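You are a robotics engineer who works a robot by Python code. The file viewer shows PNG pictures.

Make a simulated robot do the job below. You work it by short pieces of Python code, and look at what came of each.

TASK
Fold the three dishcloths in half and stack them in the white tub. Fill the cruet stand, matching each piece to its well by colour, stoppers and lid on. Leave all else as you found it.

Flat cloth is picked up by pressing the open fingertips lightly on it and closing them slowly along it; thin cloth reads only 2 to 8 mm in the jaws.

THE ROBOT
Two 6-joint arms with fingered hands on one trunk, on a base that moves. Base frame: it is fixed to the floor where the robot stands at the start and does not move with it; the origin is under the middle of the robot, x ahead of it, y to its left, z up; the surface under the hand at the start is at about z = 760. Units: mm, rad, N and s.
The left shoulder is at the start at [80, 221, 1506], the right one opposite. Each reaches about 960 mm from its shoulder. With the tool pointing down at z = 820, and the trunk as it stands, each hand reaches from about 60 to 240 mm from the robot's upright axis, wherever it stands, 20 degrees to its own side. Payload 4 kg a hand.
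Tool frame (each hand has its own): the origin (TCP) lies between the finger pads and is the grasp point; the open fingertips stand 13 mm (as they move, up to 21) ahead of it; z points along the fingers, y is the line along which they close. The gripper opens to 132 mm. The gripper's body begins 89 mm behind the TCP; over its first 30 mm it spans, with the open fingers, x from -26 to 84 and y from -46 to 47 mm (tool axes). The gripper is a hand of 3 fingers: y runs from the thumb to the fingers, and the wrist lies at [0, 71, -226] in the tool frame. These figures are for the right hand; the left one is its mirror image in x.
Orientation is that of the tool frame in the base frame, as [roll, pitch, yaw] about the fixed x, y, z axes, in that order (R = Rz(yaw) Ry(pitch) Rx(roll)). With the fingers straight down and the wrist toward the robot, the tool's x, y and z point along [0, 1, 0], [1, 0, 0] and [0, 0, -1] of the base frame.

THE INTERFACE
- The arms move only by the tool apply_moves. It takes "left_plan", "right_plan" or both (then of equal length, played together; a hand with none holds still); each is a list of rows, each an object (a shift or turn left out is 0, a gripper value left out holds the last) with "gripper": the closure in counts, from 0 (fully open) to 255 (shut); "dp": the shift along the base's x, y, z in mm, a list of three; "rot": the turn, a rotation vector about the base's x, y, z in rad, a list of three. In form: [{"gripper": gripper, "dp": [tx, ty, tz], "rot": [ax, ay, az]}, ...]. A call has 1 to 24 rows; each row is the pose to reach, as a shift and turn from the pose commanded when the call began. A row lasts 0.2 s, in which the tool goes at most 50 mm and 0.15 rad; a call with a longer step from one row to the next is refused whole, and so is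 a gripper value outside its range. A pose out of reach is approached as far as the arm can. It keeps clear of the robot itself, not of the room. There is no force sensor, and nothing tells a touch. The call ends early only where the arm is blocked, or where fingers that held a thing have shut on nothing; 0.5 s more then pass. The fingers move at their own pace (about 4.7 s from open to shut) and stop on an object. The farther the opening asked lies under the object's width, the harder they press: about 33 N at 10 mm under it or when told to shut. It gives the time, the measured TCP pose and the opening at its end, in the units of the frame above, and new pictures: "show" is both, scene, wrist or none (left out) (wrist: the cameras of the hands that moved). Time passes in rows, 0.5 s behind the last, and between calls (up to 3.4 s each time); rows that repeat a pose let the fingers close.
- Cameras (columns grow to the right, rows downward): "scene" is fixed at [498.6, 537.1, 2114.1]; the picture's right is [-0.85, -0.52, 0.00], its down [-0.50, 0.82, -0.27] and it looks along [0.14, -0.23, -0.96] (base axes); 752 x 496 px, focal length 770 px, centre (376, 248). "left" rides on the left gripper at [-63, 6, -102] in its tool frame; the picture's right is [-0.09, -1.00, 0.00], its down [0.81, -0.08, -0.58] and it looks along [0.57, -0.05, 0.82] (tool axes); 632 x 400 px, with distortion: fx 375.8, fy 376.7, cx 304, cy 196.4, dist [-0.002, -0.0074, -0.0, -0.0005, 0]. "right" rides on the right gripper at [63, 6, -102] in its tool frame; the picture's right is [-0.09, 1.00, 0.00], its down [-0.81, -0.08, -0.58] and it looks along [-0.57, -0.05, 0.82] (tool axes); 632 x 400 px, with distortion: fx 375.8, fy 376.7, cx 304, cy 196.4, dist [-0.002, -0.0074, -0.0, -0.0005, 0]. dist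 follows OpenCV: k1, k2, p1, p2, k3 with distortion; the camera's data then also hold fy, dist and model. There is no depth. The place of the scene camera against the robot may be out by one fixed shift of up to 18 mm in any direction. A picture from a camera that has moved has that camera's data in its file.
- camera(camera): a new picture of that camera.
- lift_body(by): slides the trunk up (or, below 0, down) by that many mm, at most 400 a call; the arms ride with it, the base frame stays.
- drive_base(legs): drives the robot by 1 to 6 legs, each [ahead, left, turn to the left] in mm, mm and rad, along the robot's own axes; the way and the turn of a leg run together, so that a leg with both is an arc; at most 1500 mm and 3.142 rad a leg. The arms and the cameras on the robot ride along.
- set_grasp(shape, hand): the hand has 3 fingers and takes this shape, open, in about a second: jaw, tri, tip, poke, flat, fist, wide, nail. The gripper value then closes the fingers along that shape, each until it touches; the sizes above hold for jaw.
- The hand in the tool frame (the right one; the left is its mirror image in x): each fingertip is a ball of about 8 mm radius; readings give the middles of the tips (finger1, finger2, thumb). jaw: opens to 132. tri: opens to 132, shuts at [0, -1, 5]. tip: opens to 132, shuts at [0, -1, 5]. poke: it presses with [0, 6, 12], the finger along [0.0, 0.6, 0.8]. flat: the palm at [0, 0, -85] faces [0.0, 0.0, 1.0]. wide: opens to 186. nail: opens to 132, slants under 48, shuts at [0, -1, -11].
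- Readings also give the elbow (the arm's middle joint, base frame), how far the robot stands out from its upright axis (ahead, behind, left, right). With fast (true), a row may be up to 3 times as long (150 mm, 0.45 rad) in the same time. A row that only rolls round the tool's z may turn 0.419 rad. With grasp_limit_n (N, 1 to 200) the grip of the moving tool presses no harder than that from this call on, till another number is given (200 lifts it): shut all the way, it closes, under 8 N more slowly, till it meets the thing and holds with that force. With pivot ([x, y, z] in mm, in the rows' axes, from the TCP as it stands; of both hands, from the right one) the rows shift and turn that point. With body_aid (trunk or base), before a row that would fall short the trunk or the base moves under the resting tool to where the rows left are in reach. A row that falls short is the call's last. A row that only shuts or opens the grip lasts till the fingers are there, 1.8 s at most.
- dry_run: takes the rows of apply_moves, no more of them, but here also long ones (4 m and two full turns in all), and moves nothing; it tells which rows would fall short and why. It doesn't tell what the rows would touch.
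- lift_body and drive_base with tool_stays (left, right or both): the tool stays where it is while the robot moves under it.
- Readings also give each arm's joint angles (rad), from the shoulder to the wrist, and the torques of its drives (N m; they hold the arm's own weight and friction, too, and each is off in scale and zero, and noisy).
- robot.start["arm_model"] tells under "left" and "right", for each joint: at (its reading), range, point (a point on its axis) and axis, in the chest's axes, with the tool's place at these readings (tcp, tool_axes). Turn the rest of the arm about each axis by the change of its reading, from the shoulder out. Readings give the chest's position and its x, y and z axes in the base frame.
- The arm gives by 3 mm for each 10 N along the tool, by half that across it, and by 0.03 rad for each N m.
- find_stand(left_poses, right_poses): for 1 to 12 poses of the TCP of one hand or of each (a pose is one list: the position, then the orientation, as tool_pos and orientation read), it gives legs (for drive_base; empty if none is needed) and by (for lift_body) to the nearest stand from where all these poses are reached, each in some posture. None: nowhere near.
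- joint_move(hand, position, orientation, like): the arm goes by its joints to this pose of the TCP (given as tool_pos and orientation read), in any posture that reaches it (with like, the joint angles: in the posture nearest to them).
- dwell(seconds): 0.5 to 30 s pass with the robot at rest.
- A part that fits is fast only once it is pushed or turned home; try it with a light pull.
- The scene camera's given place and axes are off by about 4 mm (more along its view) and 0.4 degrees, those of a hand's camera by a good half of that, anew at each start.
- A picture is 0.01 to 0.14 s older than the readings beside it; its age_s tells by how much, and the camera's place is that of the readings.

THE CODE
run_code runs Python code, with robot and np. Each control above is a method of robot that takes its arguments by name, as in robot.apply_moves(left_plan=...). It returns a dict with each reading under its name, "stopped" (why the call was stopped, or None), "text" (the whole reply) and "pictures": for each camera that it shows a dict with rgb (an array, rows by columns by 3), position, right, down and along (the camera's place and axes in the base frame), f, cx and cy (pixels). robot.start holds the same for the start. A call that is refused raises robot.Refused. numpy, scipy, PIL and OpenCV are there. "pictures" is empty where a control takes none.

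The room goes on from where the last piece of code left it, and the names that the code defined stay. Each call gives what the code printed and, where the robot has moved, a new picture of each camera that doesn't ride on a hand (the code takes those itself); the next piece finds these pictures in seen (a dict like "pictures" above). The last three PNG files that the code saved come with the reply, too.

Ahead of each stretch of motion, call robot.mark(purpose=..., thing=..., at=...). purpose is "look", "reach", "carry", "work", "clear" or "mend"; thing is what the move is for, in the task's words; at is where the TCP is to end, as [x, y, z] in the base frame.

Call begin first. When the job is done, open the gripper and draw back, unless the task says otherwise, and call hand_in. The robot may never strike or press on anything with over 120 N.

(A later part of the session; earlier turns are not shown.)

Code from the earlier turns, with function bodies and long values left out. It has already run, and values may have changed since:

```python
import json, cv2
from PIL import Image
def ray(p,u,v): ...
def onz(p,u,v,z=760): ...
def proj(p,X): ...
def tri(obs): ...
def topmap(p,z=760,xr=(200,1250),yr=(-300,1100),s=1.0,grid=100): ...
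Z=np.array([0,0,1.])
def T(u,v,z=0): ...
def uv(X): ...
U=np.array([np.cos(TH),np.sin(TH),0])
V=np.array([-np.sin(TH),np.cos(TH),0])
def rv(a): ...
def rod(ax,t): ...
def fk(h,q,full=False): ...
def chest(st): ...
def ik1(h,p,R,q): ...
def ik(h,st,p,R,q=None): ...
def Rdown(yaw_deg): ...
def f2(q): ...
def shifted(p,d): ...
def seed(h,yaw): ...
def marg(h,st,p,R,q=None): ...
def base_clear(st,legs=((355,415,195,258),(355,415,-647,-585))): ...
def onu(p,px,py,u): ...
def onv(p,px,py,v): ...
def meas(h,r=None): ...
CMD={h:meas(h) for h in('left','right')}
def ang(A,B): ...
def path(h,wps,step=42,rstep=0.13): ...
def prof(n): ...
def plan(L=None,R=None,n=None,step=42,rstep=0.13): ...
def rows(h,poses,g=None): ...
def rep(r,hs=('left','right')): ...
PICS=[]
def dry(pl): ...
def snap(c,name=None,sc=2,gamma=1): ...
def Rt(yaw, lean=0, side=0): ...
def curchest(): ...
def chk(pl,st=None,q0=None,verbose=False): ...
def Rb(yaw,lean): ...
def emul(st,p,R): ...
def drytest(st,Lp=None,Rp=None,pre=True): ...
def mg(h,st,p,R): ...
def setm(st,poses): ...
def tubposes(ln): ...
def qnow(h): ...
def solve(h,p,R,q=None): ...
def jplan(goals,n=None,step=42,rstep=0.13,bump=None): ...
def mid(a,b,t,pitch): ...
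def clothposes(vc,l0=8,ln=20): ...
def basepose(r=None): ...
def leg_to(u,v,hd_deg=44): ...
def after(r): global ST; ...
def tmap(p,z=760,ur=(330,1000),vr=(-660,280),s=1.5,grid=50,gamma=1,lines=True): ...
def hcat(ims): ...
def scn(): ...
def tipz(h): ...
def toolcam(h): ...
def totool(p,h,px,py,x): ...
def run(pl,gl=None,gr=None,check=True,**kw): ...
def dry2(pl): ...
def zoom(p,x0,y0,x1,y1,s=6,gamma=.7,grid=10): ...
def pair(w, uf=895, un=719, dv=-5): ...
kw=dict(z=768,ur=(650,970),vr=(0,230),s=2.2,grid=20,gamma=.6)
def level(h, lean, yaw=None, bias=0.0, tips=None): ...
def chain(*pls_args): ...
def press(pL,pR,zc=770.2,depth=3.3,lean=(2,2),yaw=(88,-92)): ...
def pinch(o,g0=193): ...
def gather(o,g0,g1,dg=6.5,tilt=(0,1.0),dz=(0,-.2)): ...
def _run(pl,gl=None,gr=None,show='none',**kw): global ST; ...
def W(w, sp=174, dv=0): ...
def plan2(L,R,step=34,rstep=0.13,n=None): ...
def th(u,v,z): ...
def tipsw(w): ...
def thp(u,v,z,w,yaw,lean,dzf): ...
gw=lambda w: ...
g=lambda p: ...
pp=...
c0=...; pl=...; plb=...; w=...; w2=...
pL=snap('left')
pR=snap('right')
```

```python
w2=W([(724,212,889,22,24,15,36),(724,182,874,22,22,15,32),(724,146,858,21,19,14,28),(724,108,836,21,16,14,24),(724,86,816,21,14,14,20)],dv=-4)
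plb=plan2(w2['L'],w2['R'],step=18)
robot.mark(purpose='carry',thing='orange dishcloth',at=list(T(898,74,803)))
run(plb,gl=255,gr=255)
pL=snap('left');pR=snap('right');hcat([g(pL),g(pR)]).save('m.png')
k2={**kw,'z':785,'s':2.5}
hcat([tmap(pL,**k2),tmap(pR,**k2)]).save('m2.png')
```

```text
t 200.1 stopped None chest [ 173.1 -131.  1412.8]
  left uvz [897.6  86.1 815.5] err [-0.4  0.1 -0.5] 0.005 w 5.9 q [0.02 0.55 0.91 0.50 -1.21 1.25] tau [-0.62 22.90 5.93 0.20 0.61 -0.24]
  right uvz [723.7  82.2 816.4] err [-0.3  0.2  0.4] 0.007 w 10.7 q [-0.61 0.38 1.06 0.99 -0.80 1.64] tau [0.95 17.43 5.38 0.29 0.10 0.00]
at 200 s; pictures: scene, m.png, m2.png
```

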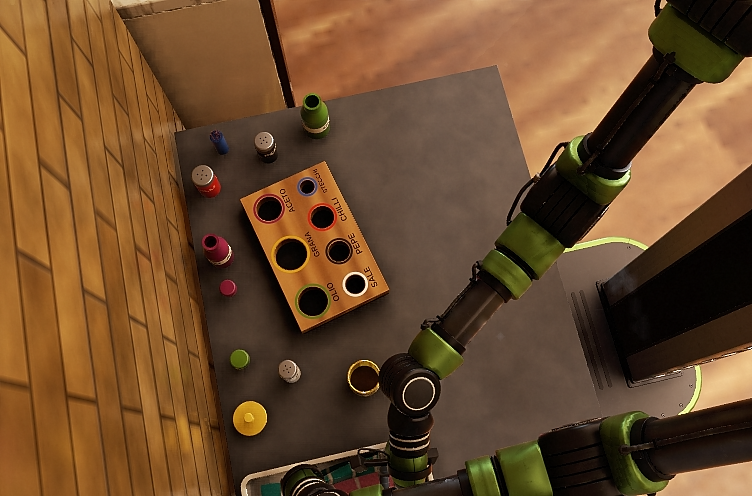

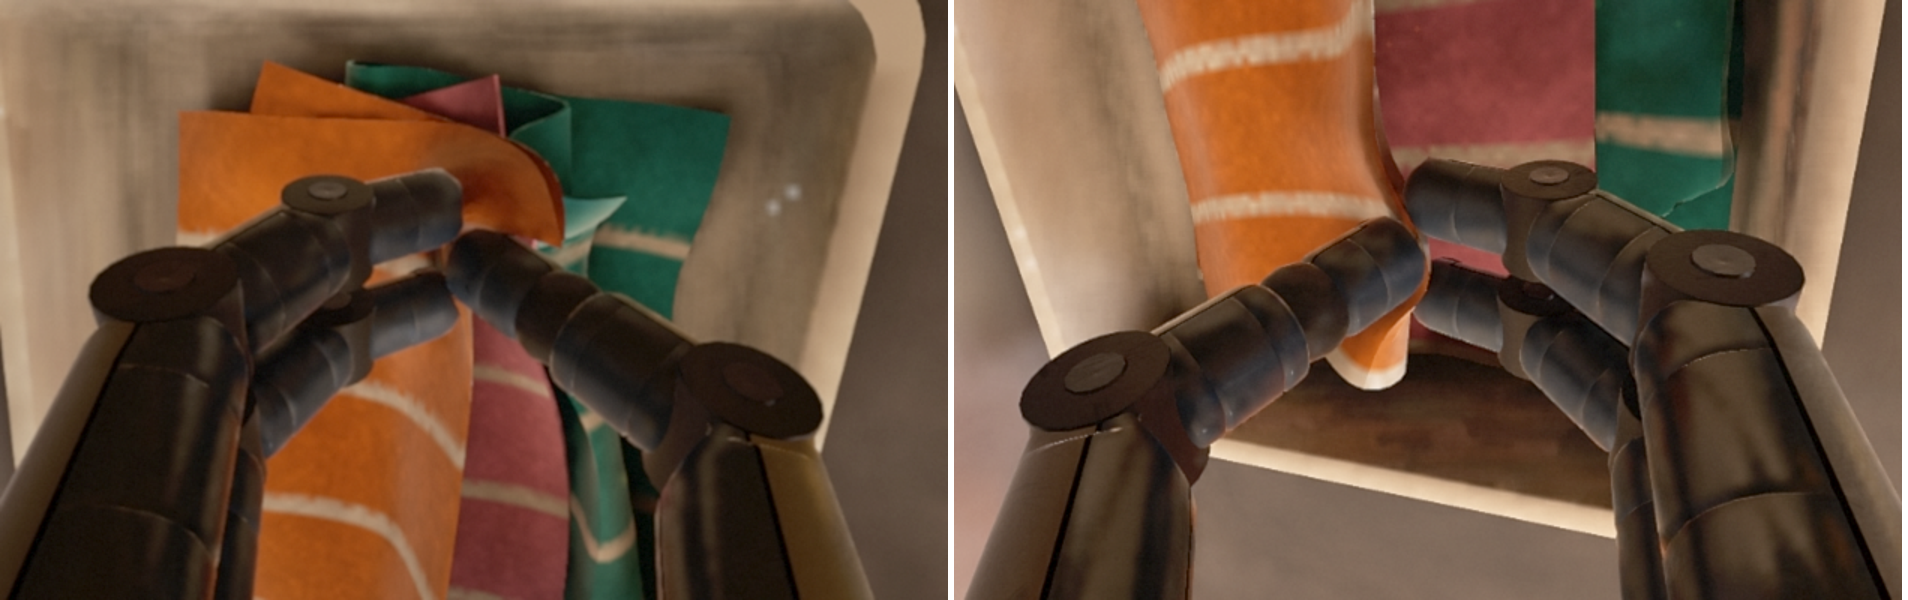

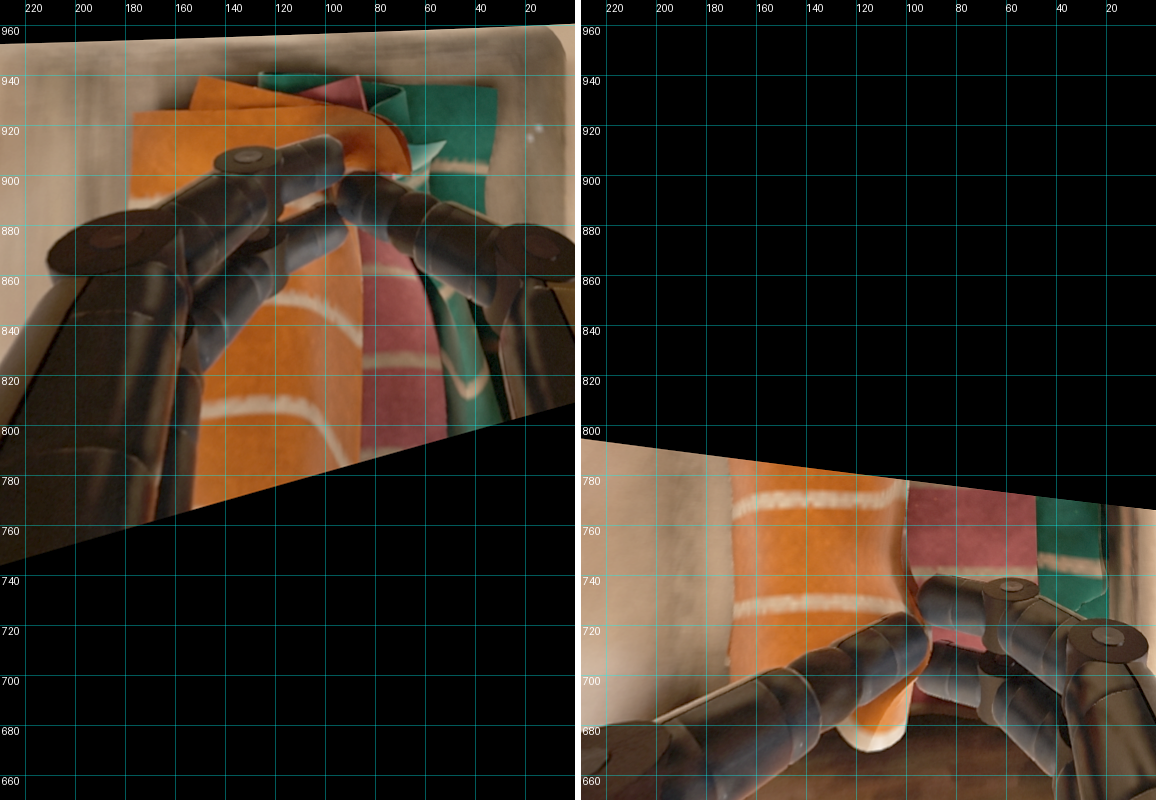

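```python
w2=W([(724,77,807,21,12,14,18),(724,72,801,21,11,14,17)],dv=-5)
plb=plan2(w2['L'],w2['R'],step=8)
run(plb,gl=255,gr=255)
robot.mark(purpose='clear',thing='orange dishcloth',at=list(T(898,72,803)))
try: run({h:[CMD[h]] for h in('left','right')},gl=196,gr=196)
except RuntimeError as e: print(e)
print(tipz('left'),tipz('right'))
pL=snap('left');pR=snap('right');hcat([g(pL),g(pR)]).save('m.png')
hcat([tmap(pL,**k2),tmap(pR,**k2)]).save('m2.png')
```

```text
t 201.3 stopped None chest [ 173.2 -131.1 1412.8]
  left uvz [897.8  72.5 801. ] err [-0.2  0.5  0. ] 0.004 w 5.9 q [0.02 0.57 0.83 0.57 -1.16 1.22] tau [-0.50 24.00 5.65 0.24 0.41 -0.27]
  right uvz [723.9  66.5 800.4] err [-0.1 -0.5 -0.6] 0.002 w 10.7 q [-0.60 0.38 1.04 0.94 -0.80 1.65] tau [0.96 18.14 5.32 0.23 0.01 0.02]
t 202.5 stopped None chest [ 173.1 -130.6 1412.8]
  left uvz [897.8  72.6 800.6] err [-0.2  0.6 -0.4] 0.003 w 32.2 q [0.02 0.57 0.83 0.57 -1.16 1.22] tau [-0.94 22.19 5.71 0.13 0.23 -0.10]
  right uvz [723.5  67.7 801.3] err [-0.5  0.7  0.3] 0.002 w 31.4 q [-0.60 0.38 1.05 0.94 -0.81 1.66] tau [1.96 16.33 5.12 -0.05 0.15 -0.06]
[[910.1  96.2 805.1]
 [888.7  98.2 795.5]
 [899.3  48.4 792.4]] [[735.8  45.9 793. ]
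 [713.5  45.4 785.6]
 [724.9  91.8 804.9]]
at 203 s; pictures: scene, m.png, m2.png
```

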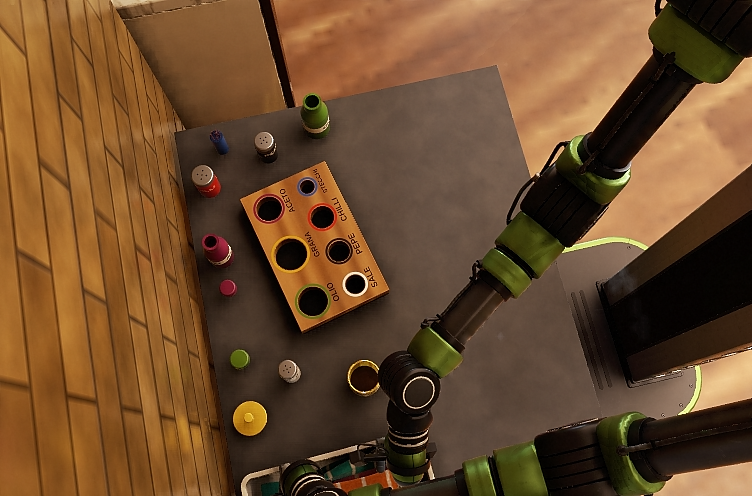

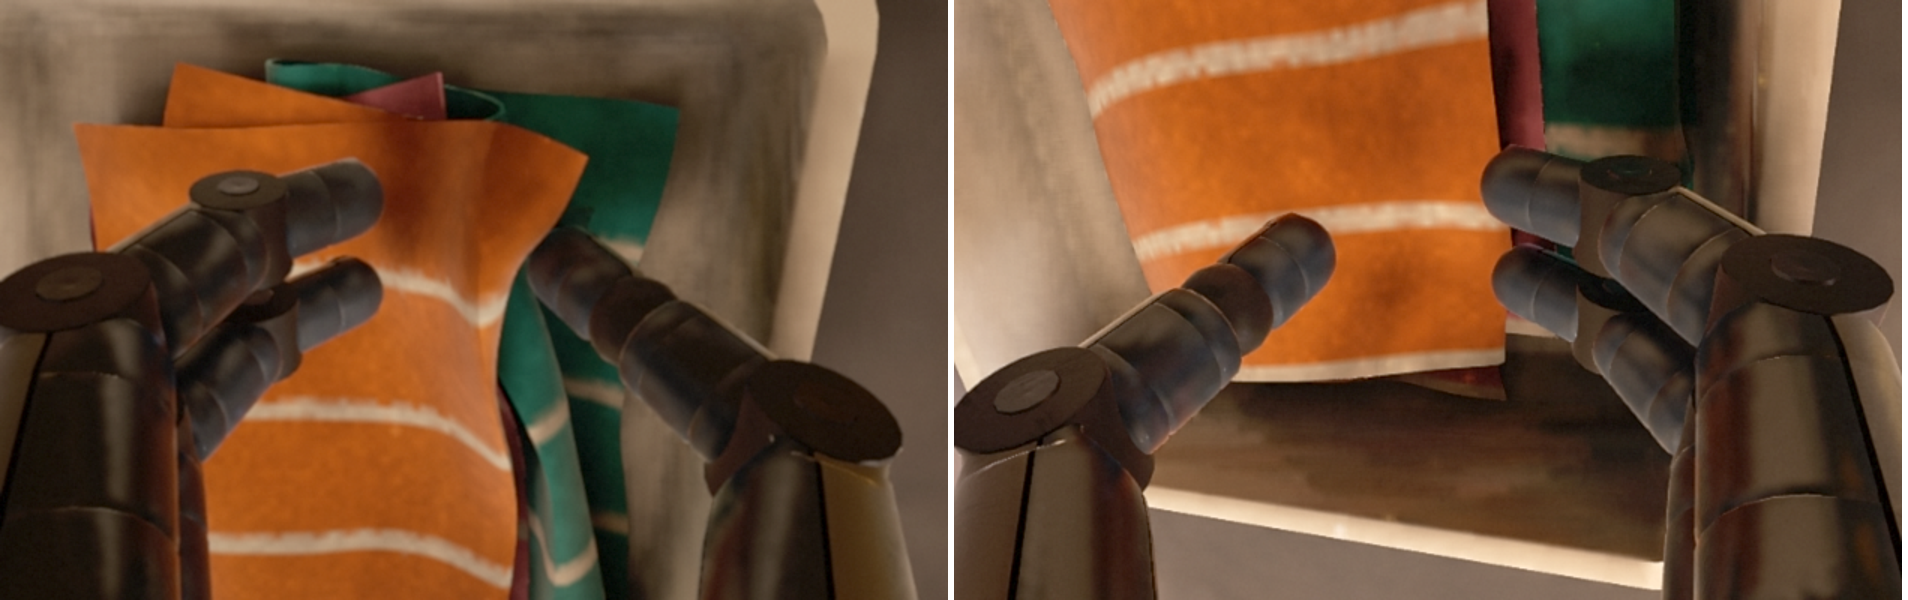

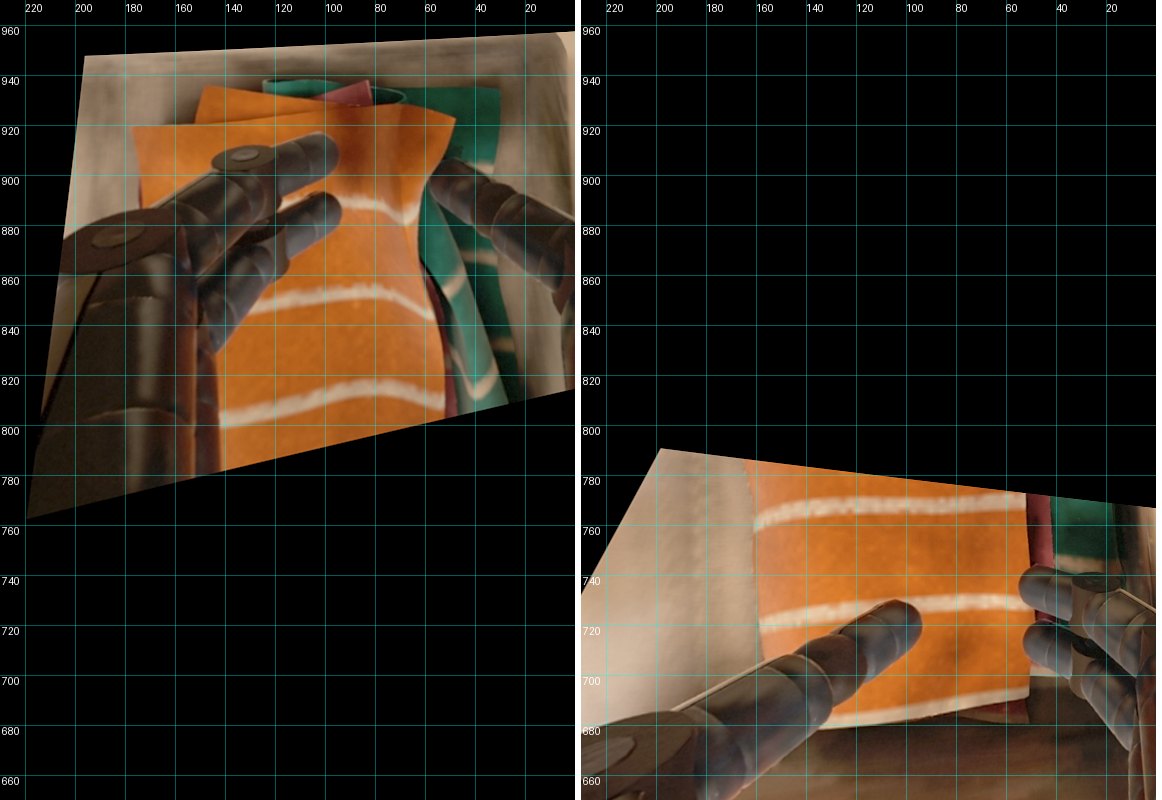

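```python
robot.mark(purpose='clear',thing='orange dishcloth',at=list(T(865,80,945)))
pl=plan2([(T(896,70,825),Rt(90,21,8)),(T(885,72,890),Rt(90,22,5)),(T(865,80,945),Rt(90,23,0))],
         [(T(722,64,825),Rt(-90,14,15)),(T(715,45,890),Rt(-90,14,15)),(T(700,-30,945),Rt(-90,16,10))],step=32)
run(pl)
pL=snap('left','l',gamma=.7);pR=snap('right','r',gamma=.7)
tmap(pL,**{**k2,'s':3}).save('m2.png')
```

```text
t 204.9 stopped None chest [ 172.7 -131.2 1412.8]
  left uvz [864.9  79.7 944.1] err [-0.1 -0.3 -0.9] 0.005 w 31.8 q [0.12 0.43 1.44 0.73 -1.57 1.43] tau [-0.86 20.93 5.50 0.28 0.30 -0.09]
  right uvz [699.6 -30.2 945.2] err [-0.4 -0.2  0.2] 0.007 w 30.3 q [-0.50 0.20 1.76 0.63 -1.28 2.03] tau [2.03 15.07 5.95 0.16 0.44 -0.11]
at 205 s; pictures: scene, l.png, r.png, m2.png
```

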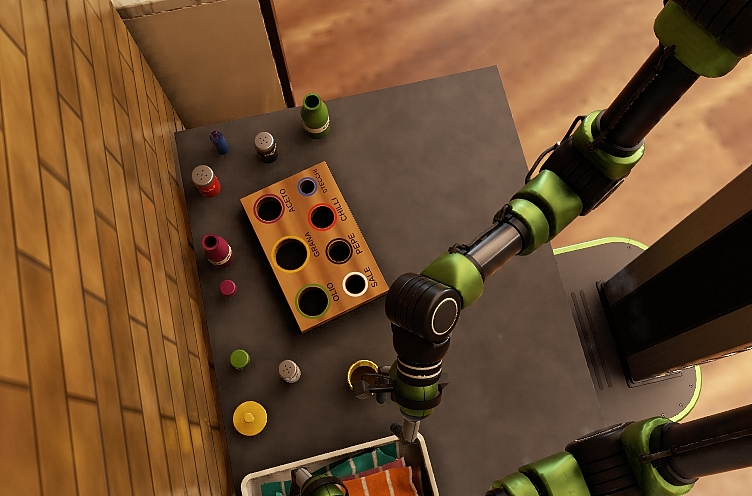

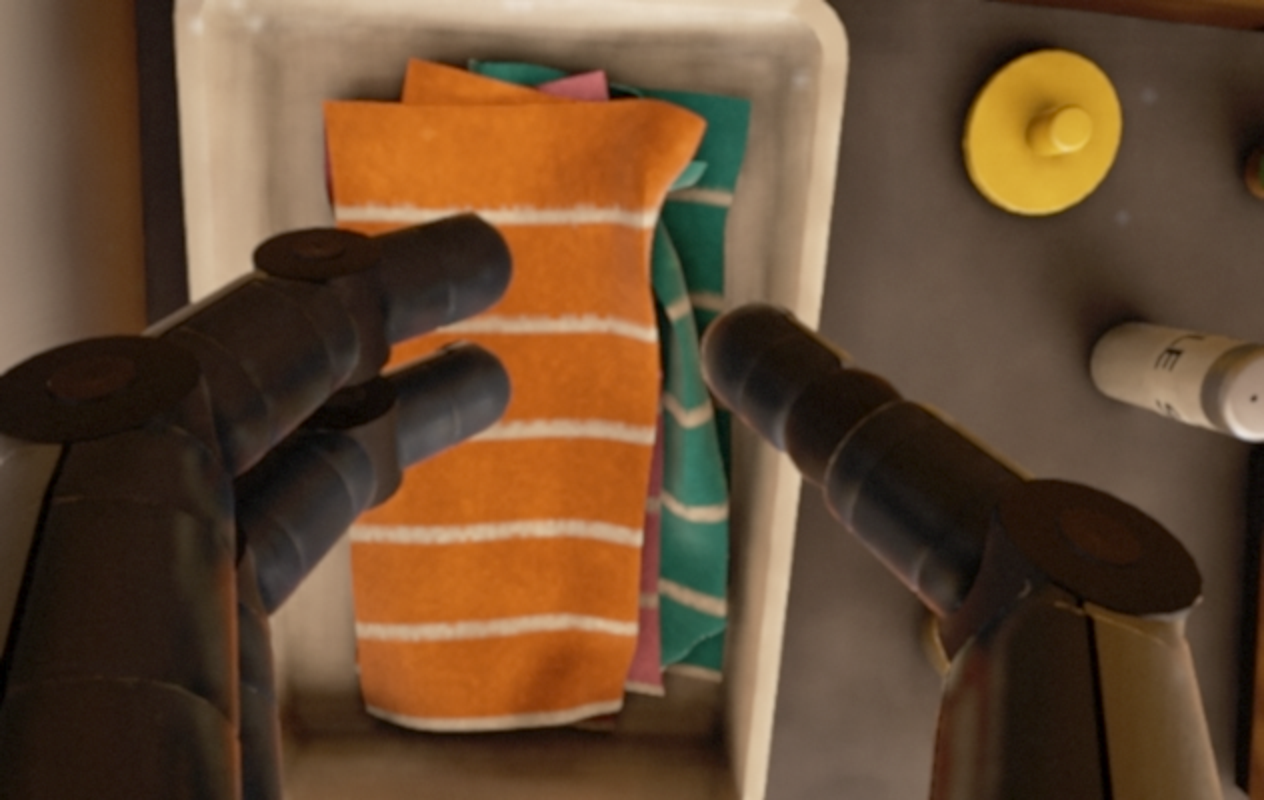

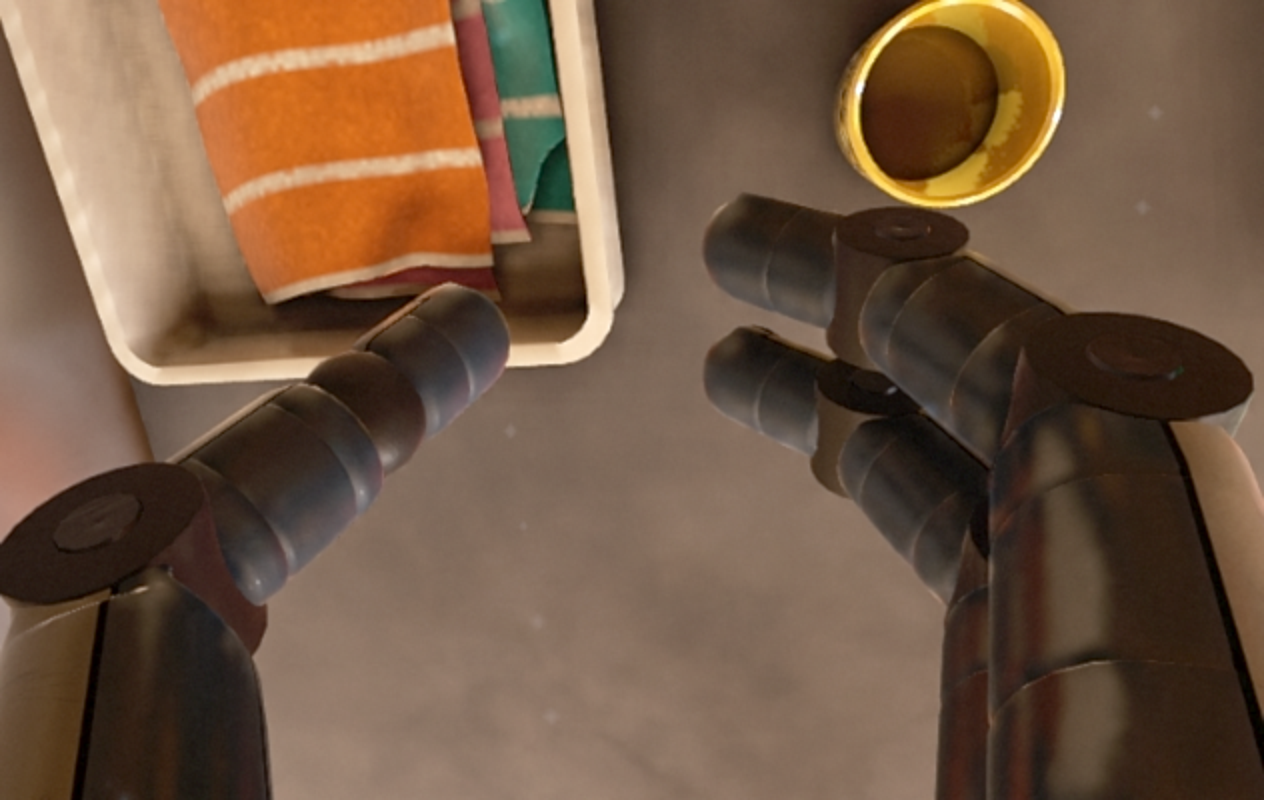

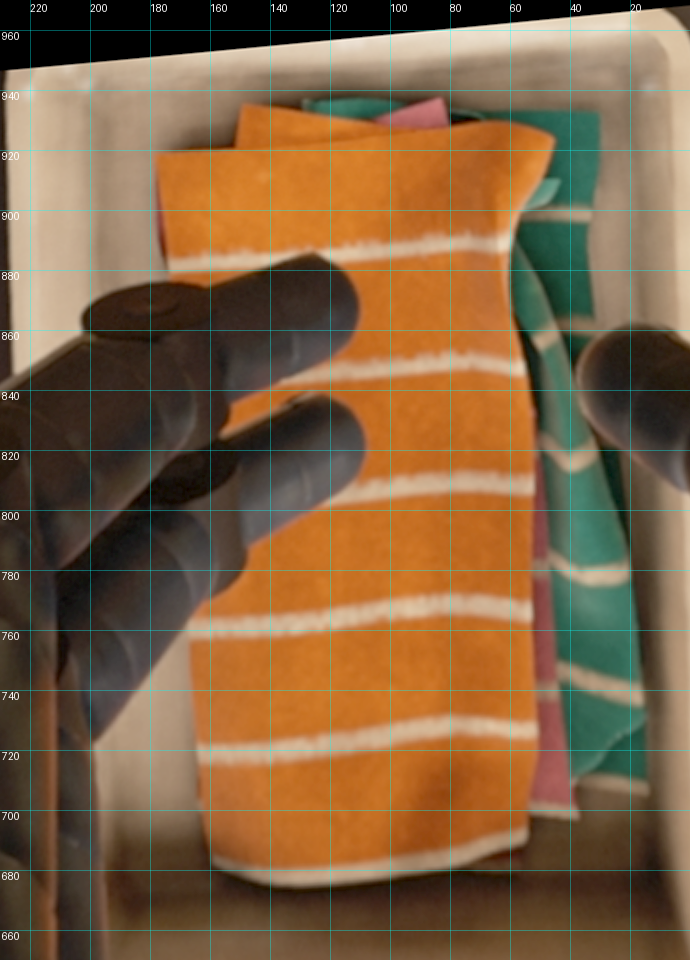

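```python
s=scn()
zoom(s,180,80,400,250,s=7,gamma=.6).save('a.png')
zoom(s,190,220,410,450,s=6,gamma=.6).save('b.png')
L=[(i,q['cam'],np.round(uv(np.array(q['position'])))) for i,q in enumerate(PICS) if q.get('cam') in('left','right')]
def sees(q,X):
    a=proj(q,X);h,w=q['rgb'].shape[:2]
    return 0<a[0]<w and 0<a[1]<h and (X-q['position'])@np.array(q['along'])>0
items=dict(lid=(934,-82),gst=(931,-183),sale=(850,-141),grana=(728,-101),mst=(930,-312),aceto=(934,-380),olio=(713,-591),wO=(787,-252),wS=(709,-266),wG=(809,-344),pepe=(814,-556))
for k,v_ in items.items(): print(k,[i for i,c,_ in L if sees(PICS[i],T(*v_,790))])
```

```text
lid [44, 47, 92, 124, 133]
gst [44, 47, 92, 124]
sale [22, 44, 47, 92, 124, 133]
grana [22, 44, 47, 48, 65, 68, 92, 93, 97, 109, 122, 124, 125, 133, 134]
mst [47]
aceto [47]
olio []
wO [44, 47, 92, 122, 124]
wS [44, 47, 92, 122, 124]
wG [44, 47]
pepe []
at 205 s; pictures: a.png, b.png
```

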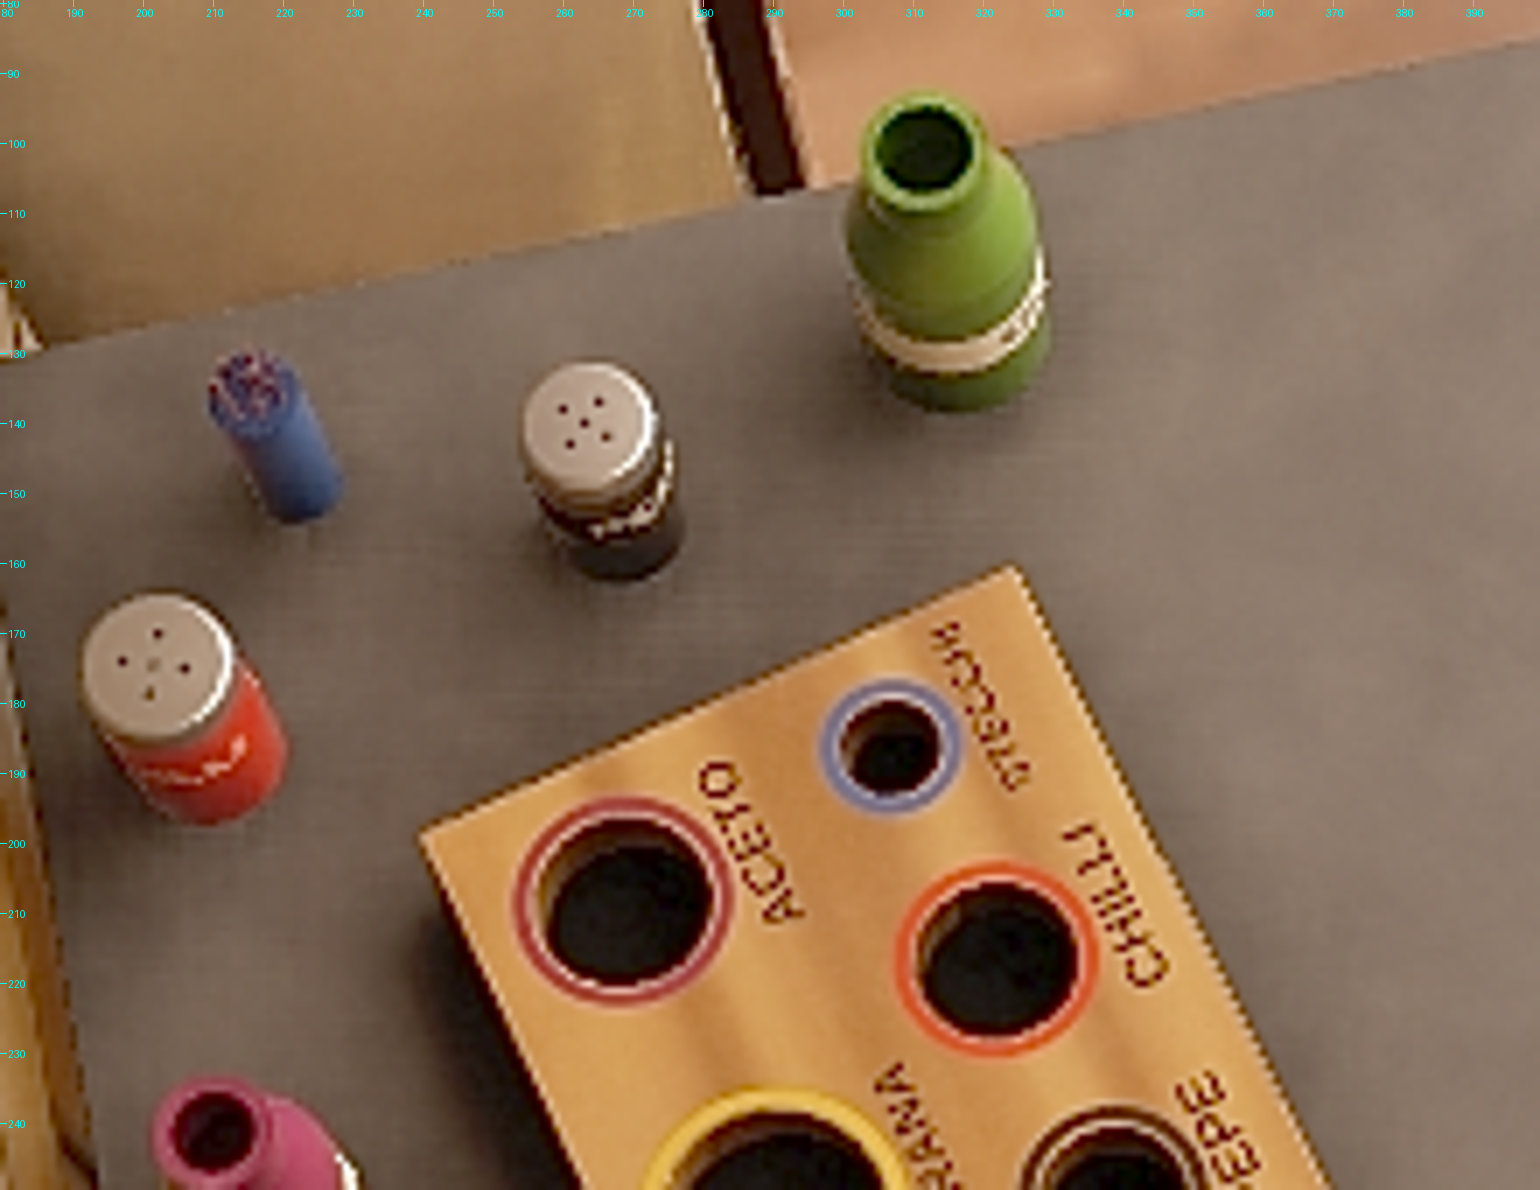

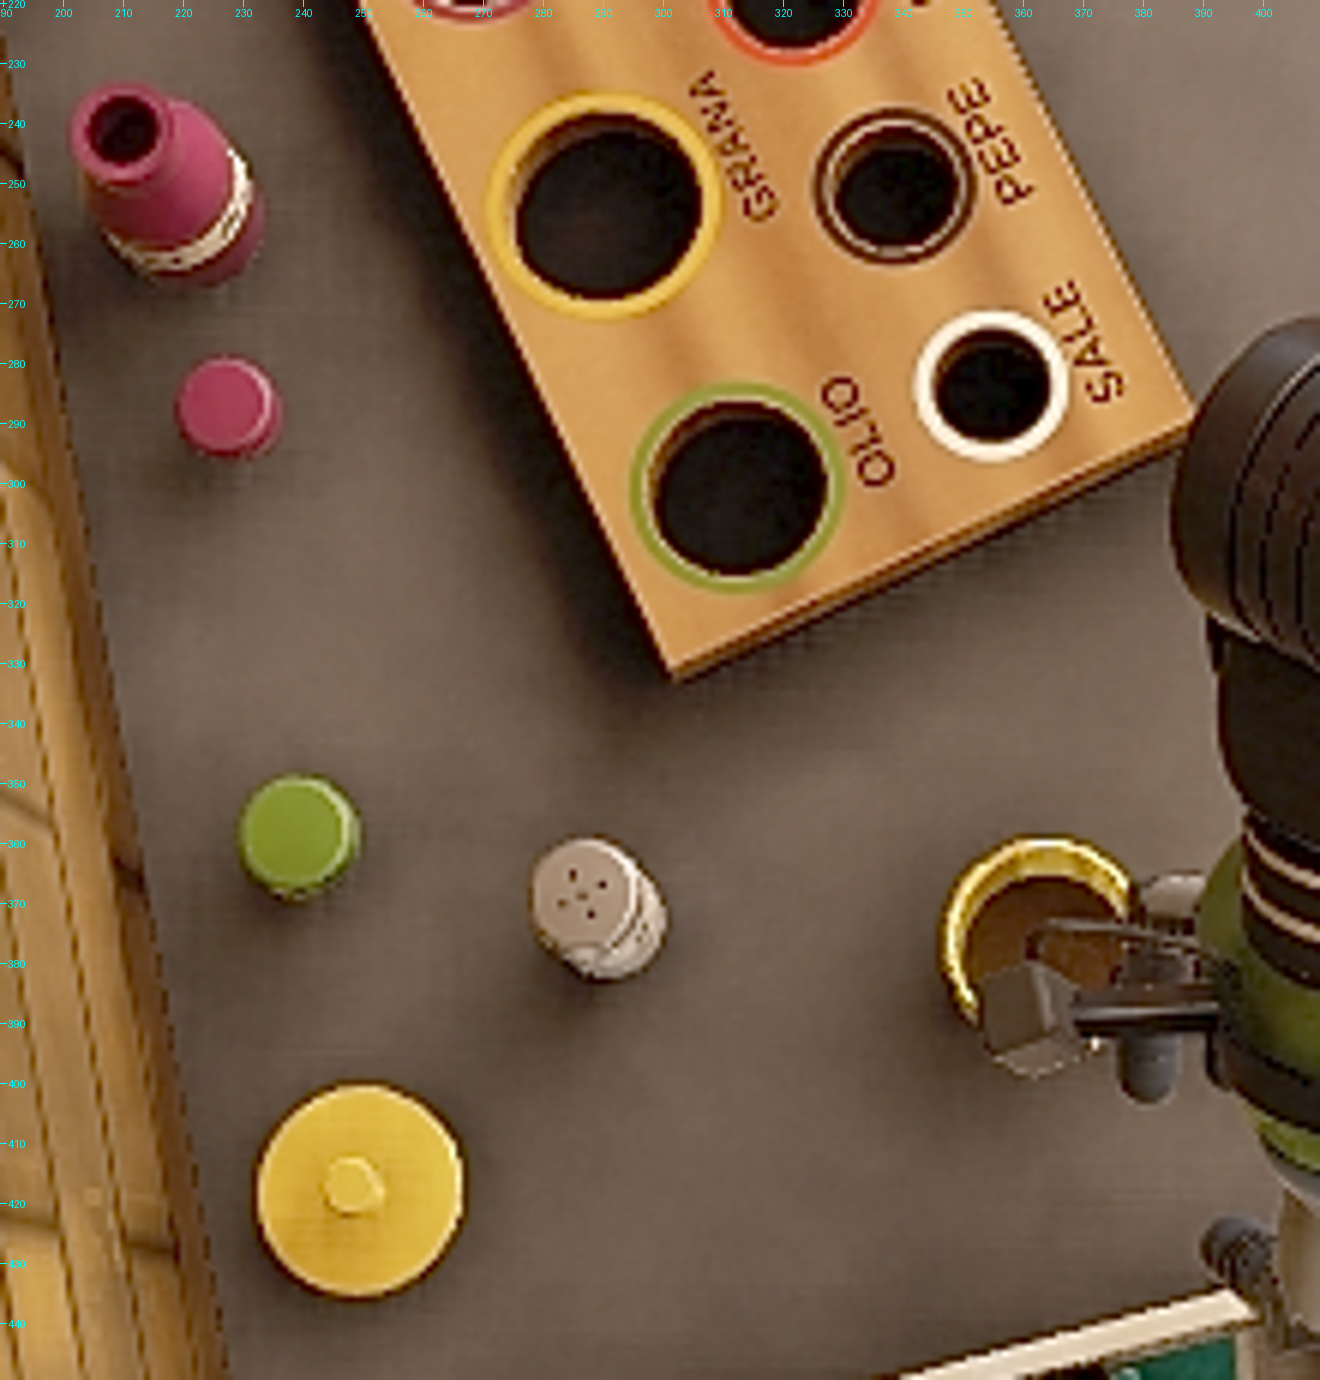

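```python
def big(i,s=2,gamma=.7):
    p=PICS[i] if isinstance(i,int) else i
    return zoom(p,0,0,p['rgb'].shape[1],p['rgb'].shape[0],s=s,gamma=gamma,grid=50)
big(47).save('a.png');big(44).save('b.png');big(124).save('c.png')
for i in (44,47,92,122,124,133,134): print(i,PICS[i]['cam'],np.round(uv(np.array(PICS[i]['position']))))
```

```text
44 left [ 924.   71. 1130.]
47 left [ 931.   66. 1112.]
92 left [ 924.   -8. 1024.]
122 left [ 752.   -6. 1059.]
124 left [ 924.   -4. 1030.]
133 left [ 884.   86. 1063.]
134 right [ 732.  -57. 1058.]
at 205 s; pictures: a.png, b.png, c.png
```

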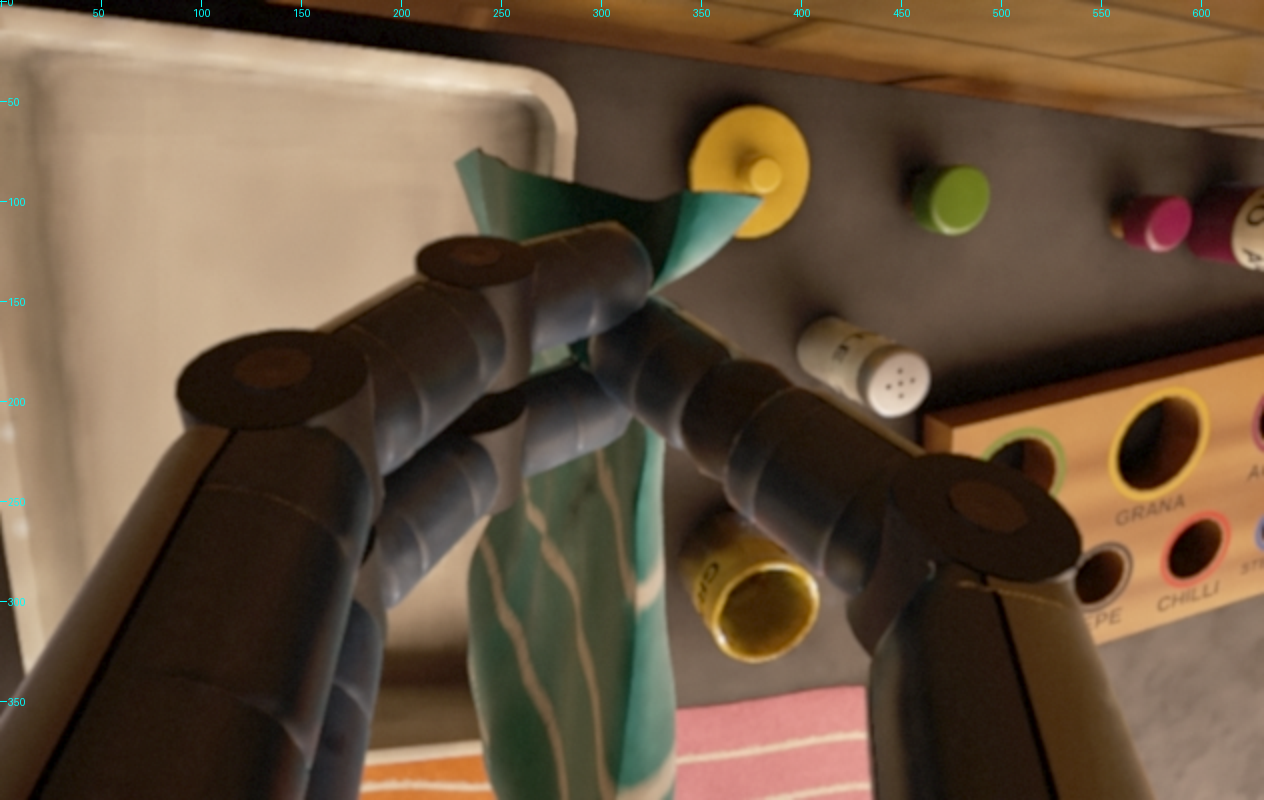

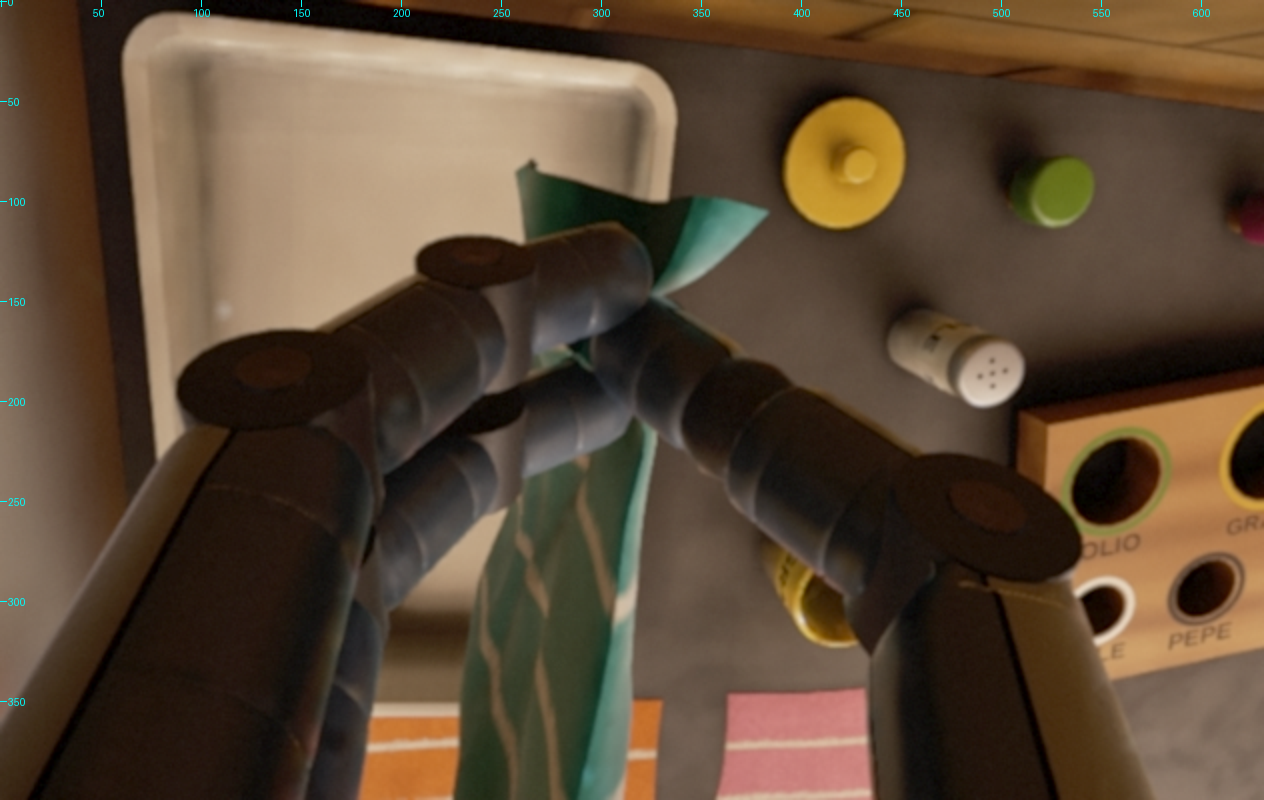

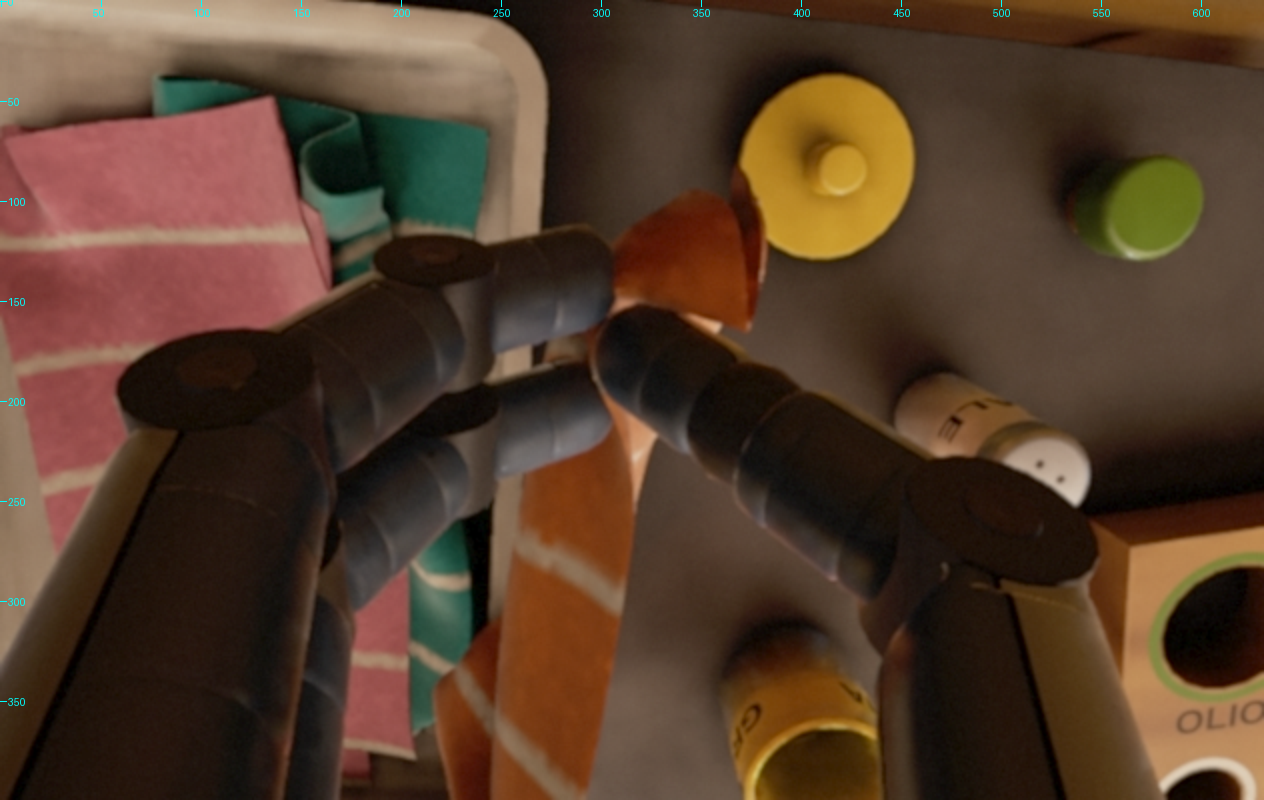

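```python
S=scn()
def axis_h(p,top,base,zb=760):
    B=onz(p,*base,zb);o,d=ray(p,*top)
    # closest point of ray to vertical through B
    t=((B-o)[:2]@d[:2])/(d[:2]@d[:2]);X=o+t*d;return uv(B),X[2],np.linalg.norm((X-B)[:2])
def rad(p,X,rp): return rp*((X-p['position'])@np.array(p['along']))/p['f']
D=dict(olio=((311.6,100.9),(315.6,125.2),8.9,14),pepe=((263.1,139.9),(268.1,153.8),9.3,9),stec=((215.6,135.6),(222.1,148.5),6.1,6.1),chil=((201.4,174.5),(209.5,186.9),10.7,10.7),acet=((210.2,241.3),(220.8,255.3),8.6,12.7),sale=((286.7,368.7),(291.5,373.7),9.2,9))
for k,(t,b,rt,rb) in D.items():
    B,z,e=axis_h(S,t,b);print(k,np.round(B),'top z',round(z),'res',round(e,1),'rt',round(rad(S,T(B[0],B[1],z),rt),1),'rb',round(rad(S,T(*B),rb),1))
h=lambda x,y:((x+.5)/2-.5,(y+.5)/2-.5)
P=PICS
def tr(name,obs):
    X,e=tri([(p,*q) for p,q in obs]);print(name,np.round(uv(X),1),e);return uv(X)
tr('sale top',[(S,(286.7,368.7)),(P[47],h(900,383)),(P[44],h(992,372))])
tr('knob',[(S,(248.3,417)),(P[47],h(764,176)),(P[44],h(859,166)),(P[124],h(843,169)),(P[133],h(1070,128))])
tr('lid',[(S,(249.5,418)),(P[44],h(844,162)),(P[124],h(827,166)),(P[133],h(1043,131))])
tr('gst',[(S,(239,358.2)),(P[47],h(960,199)),(P[44],h(1061,190)),(P[124],h(1152,206))])
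tr('mst',[(S,(227,287)),(P[47],h(1169,223))])
tr('wOlio',[(S,(312.3,300.7)),(P[44],h(1116,480)),(P[124],h(1235,628))])
tr('wGrana',[(S,(290.2,253.7)),(P[47],h(1160,443))])
tr('wChil',[(S,(321.8,216.5)),(P[47],h(1195,549))])
tr('wPepe',[(S,(338.5,250.5)),(P[44],h(1206,589))])
tr('grana',[(P[47],h(765,610)),(P[134],h(955,98)),(P[122],(625/1.5,172/1.5))])
```

```text
olio [ 715. -595.  760.] top z 862 res 0.6 rt 15.9 rb 26.8
pepe [ 815. -557.  760.] top z 825 res 0.3 rt 16.9 rb 17.0
stec [ 898. -587.  760.] top z 820 res 0.4 rt 11.1 rb 11.6
chil [ 934. -516.  760.] top z 825 res 1.0 rt 19.1 rb 20.0
acet [ 936. -380.  760.] top z 852 res 0.3 rt 14.7 rb 23.2
sale [ 851. -141.  760.] top z 834 res 0.2 rt 15.2 rb 15.7
sale top [ 851.3 -141.2  834.5] [0.3, 0.1, 0.2]
knob [932.9 -82.4 792.3] [0.4, 0.5, 0.4, 1.2, 0.4]
lid [933.9 -82.1 776.5] [0.8, 0.1, 1.3, 0.5]
gst [ 931.  -182.4  794.6] [0.2, 0.2, 0.2, 0.5]
mst [ 929.3 -309.8  795.6] [0.2, 0.2]
wOlio [ 788.7 -252.   800.9] [0.6, 0.2, 0.8]
wGrana [ 809.7 -343.4  801.1] [0.2, 0.2]
wChil [ 740.7 -398.5  801.2] [0.3, 0.3]
wPepe [ 724.7 -329.8  801.9] [0.2, 0.2]
grana [ 730.8 -104.2  821.4] [1.8, 2.2, 1.3]
at 205 s; pictures: none, as the robot has not moved
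```

```python
print([ (j['range']) for j in robot.start['arm_model']['left']['joints']] if 'joints' in robot.start['arm_model']['left'] else robot.start['arm_model']['left'])
tr('wall',[(P[47],h(885,85)),(P[44],h(997,76)),(P[124],h(1078,45))])
tr('wall',[(P[47],h(757,45)),(P[44],h(830,39))])
```

```text
{'at': [0.71297, 0.56758, 0.0, 0.87389, -0.47019, -1.96384, -0.77894], 'range': [[-1.8675, 1.8675], [-1.15192, 2.16421], [0.0, 0.0], [0.03491, 2.56563], [-2.86234, 2.86234], [-2.00713, 2.00713], [-3.00197, 3.00197]], 'point': [[75.3, 218.1, 104.3], [75.6, 218.3, 0.7], [121.6, 258.0, -93.9], [253.1, 371.6, -294.3], [331.7, 439.5, -345.7], [506.2, 590.4, -374.9], [461.5, 590.4, -428.7]], 'axis': [[-0.0029, -0.0017, 1.0], [0.6541, -0.7564, 0.0007], [0.0, 0.0, 0.0], [0.6541, -0.7564, 0.0007], [-0.7505, -0.6489, 0.1255], [0.5403, -0.7117, -0.4489], [0.639, -0.0001, 0.7692]], 'slides': [False, False, False, False, False, False, False], 'tcp': [436.6, 590.4, -600.8], 'tool_axes': [[0.0001, 1.0, 0.0], [1.0, -0.0001, 0.0049], [0.0049, 0.0, -1.0]]}
wall [ 985.7 -177.7  731.6] [5.6, 0.5, 6.0]
wall [ 940.6   38.2 1045.7] [1.7, 1.7]
at 205 s; pictures: none, as the robot has not moved
```

```python
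from scipy import ndimage as ndi
def umap(p,u,vr=(-420,100),zr=(700,900),s=1):
    vs=vr[1]-np.arange(int((vr[1]-vr[0])*s))/s;zs=zr[1]-np.arange(int((zr[1]-zr[0])*s))/s
    A,B=np.meshgrid(zs,vs,indexing='ij');W_=u*U+B[...,None]*V+A[...,None]*Z
    q=proj(p,W_).astype(np.float32);h_,w_=p['rgb'].shape[:2]
    ok=(q[...,0]>1)&(q[...,0]<w_-2)&(q[...,1]>1)&(q[...,1]<h_-2)
    return cv2.remap(p['rgb'],q[...,0],q[...,1],cv2.INTER_CUBIC),ok
def hp(im): a=np.log(im.astype(float).mean(2)+10);return ndi.gaussian_filter(a,2)-ndi.gaussian_filter(a,10)
for i in(44,47):
    o=[]
    for u in range(980,1041,4):
        a,oa=umap(S,u,zr=(770,900));b,ob=umap(P[i],u,zr=(770,900));m=ndi.binary_erosion(oa&ob,iterations=8)
        o.append((u,round(np.corrcoef(hp(a)[m],hp(b)[m])[0,1],2)))
    print(i,[(a,float(b)) for a,b in o])
Image.fromarray(np.vstack([umap(q,1010,s=2)[0] for q in(S,P[44],P[47])])).save('a.png')
```

```text
numpy/lib/_function_base_impl.py:571: RuntimeWarning: Mean of empty slice.
  avg = a.mean(axis, **keepdims_kw)
numpy/_core/_methods.py:136: RuntimeWarning: invalid value encountered in divide
  ret = um.true_divide(
numpy/lib/_function_base_impl.py:3057: RuntimeWarning: Degrees of freedom <= 0 for slice
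  c = cov(x, y, rowvar, dtype=dtype)
numpy/lib/_function_base_impl.py:2914: RuntimeWarning: divide by zero encountered in divide
  c *= np.true_divide(1, fact)
numpy/lib/_function_base_impl.py:2914: RuntimeWarning: invalid value encountered in multiply
  c *= np.true_divide(1, fact)
44 [(980, -0.06), (984, 0.03), (988, 0.22), (992, 0.23), (996, 0.26), (1000, 0.44), (1004, 0.05), (1008, 0.03), (1012, -0.32), (1016, -0.05), (1020, -0.69), (1024, nan), (1028, nan), (1032, nan), (1036, nan), (1040, nan)]
47 [(980, 0.07), (984, 0.07), (988, 0.25), (992, 0.28), (996, 0.28), (1000, 0.29), (1004, -0.09), (1008, -0.06), (1012, -0.02), (1016, 0.11), (1020, 0.05), (1024, 0.67), (1028, 0.18), (1032, -0.6), (1036, 0.74), (1040, nan)]
at 205 s; pictures: a.png
```

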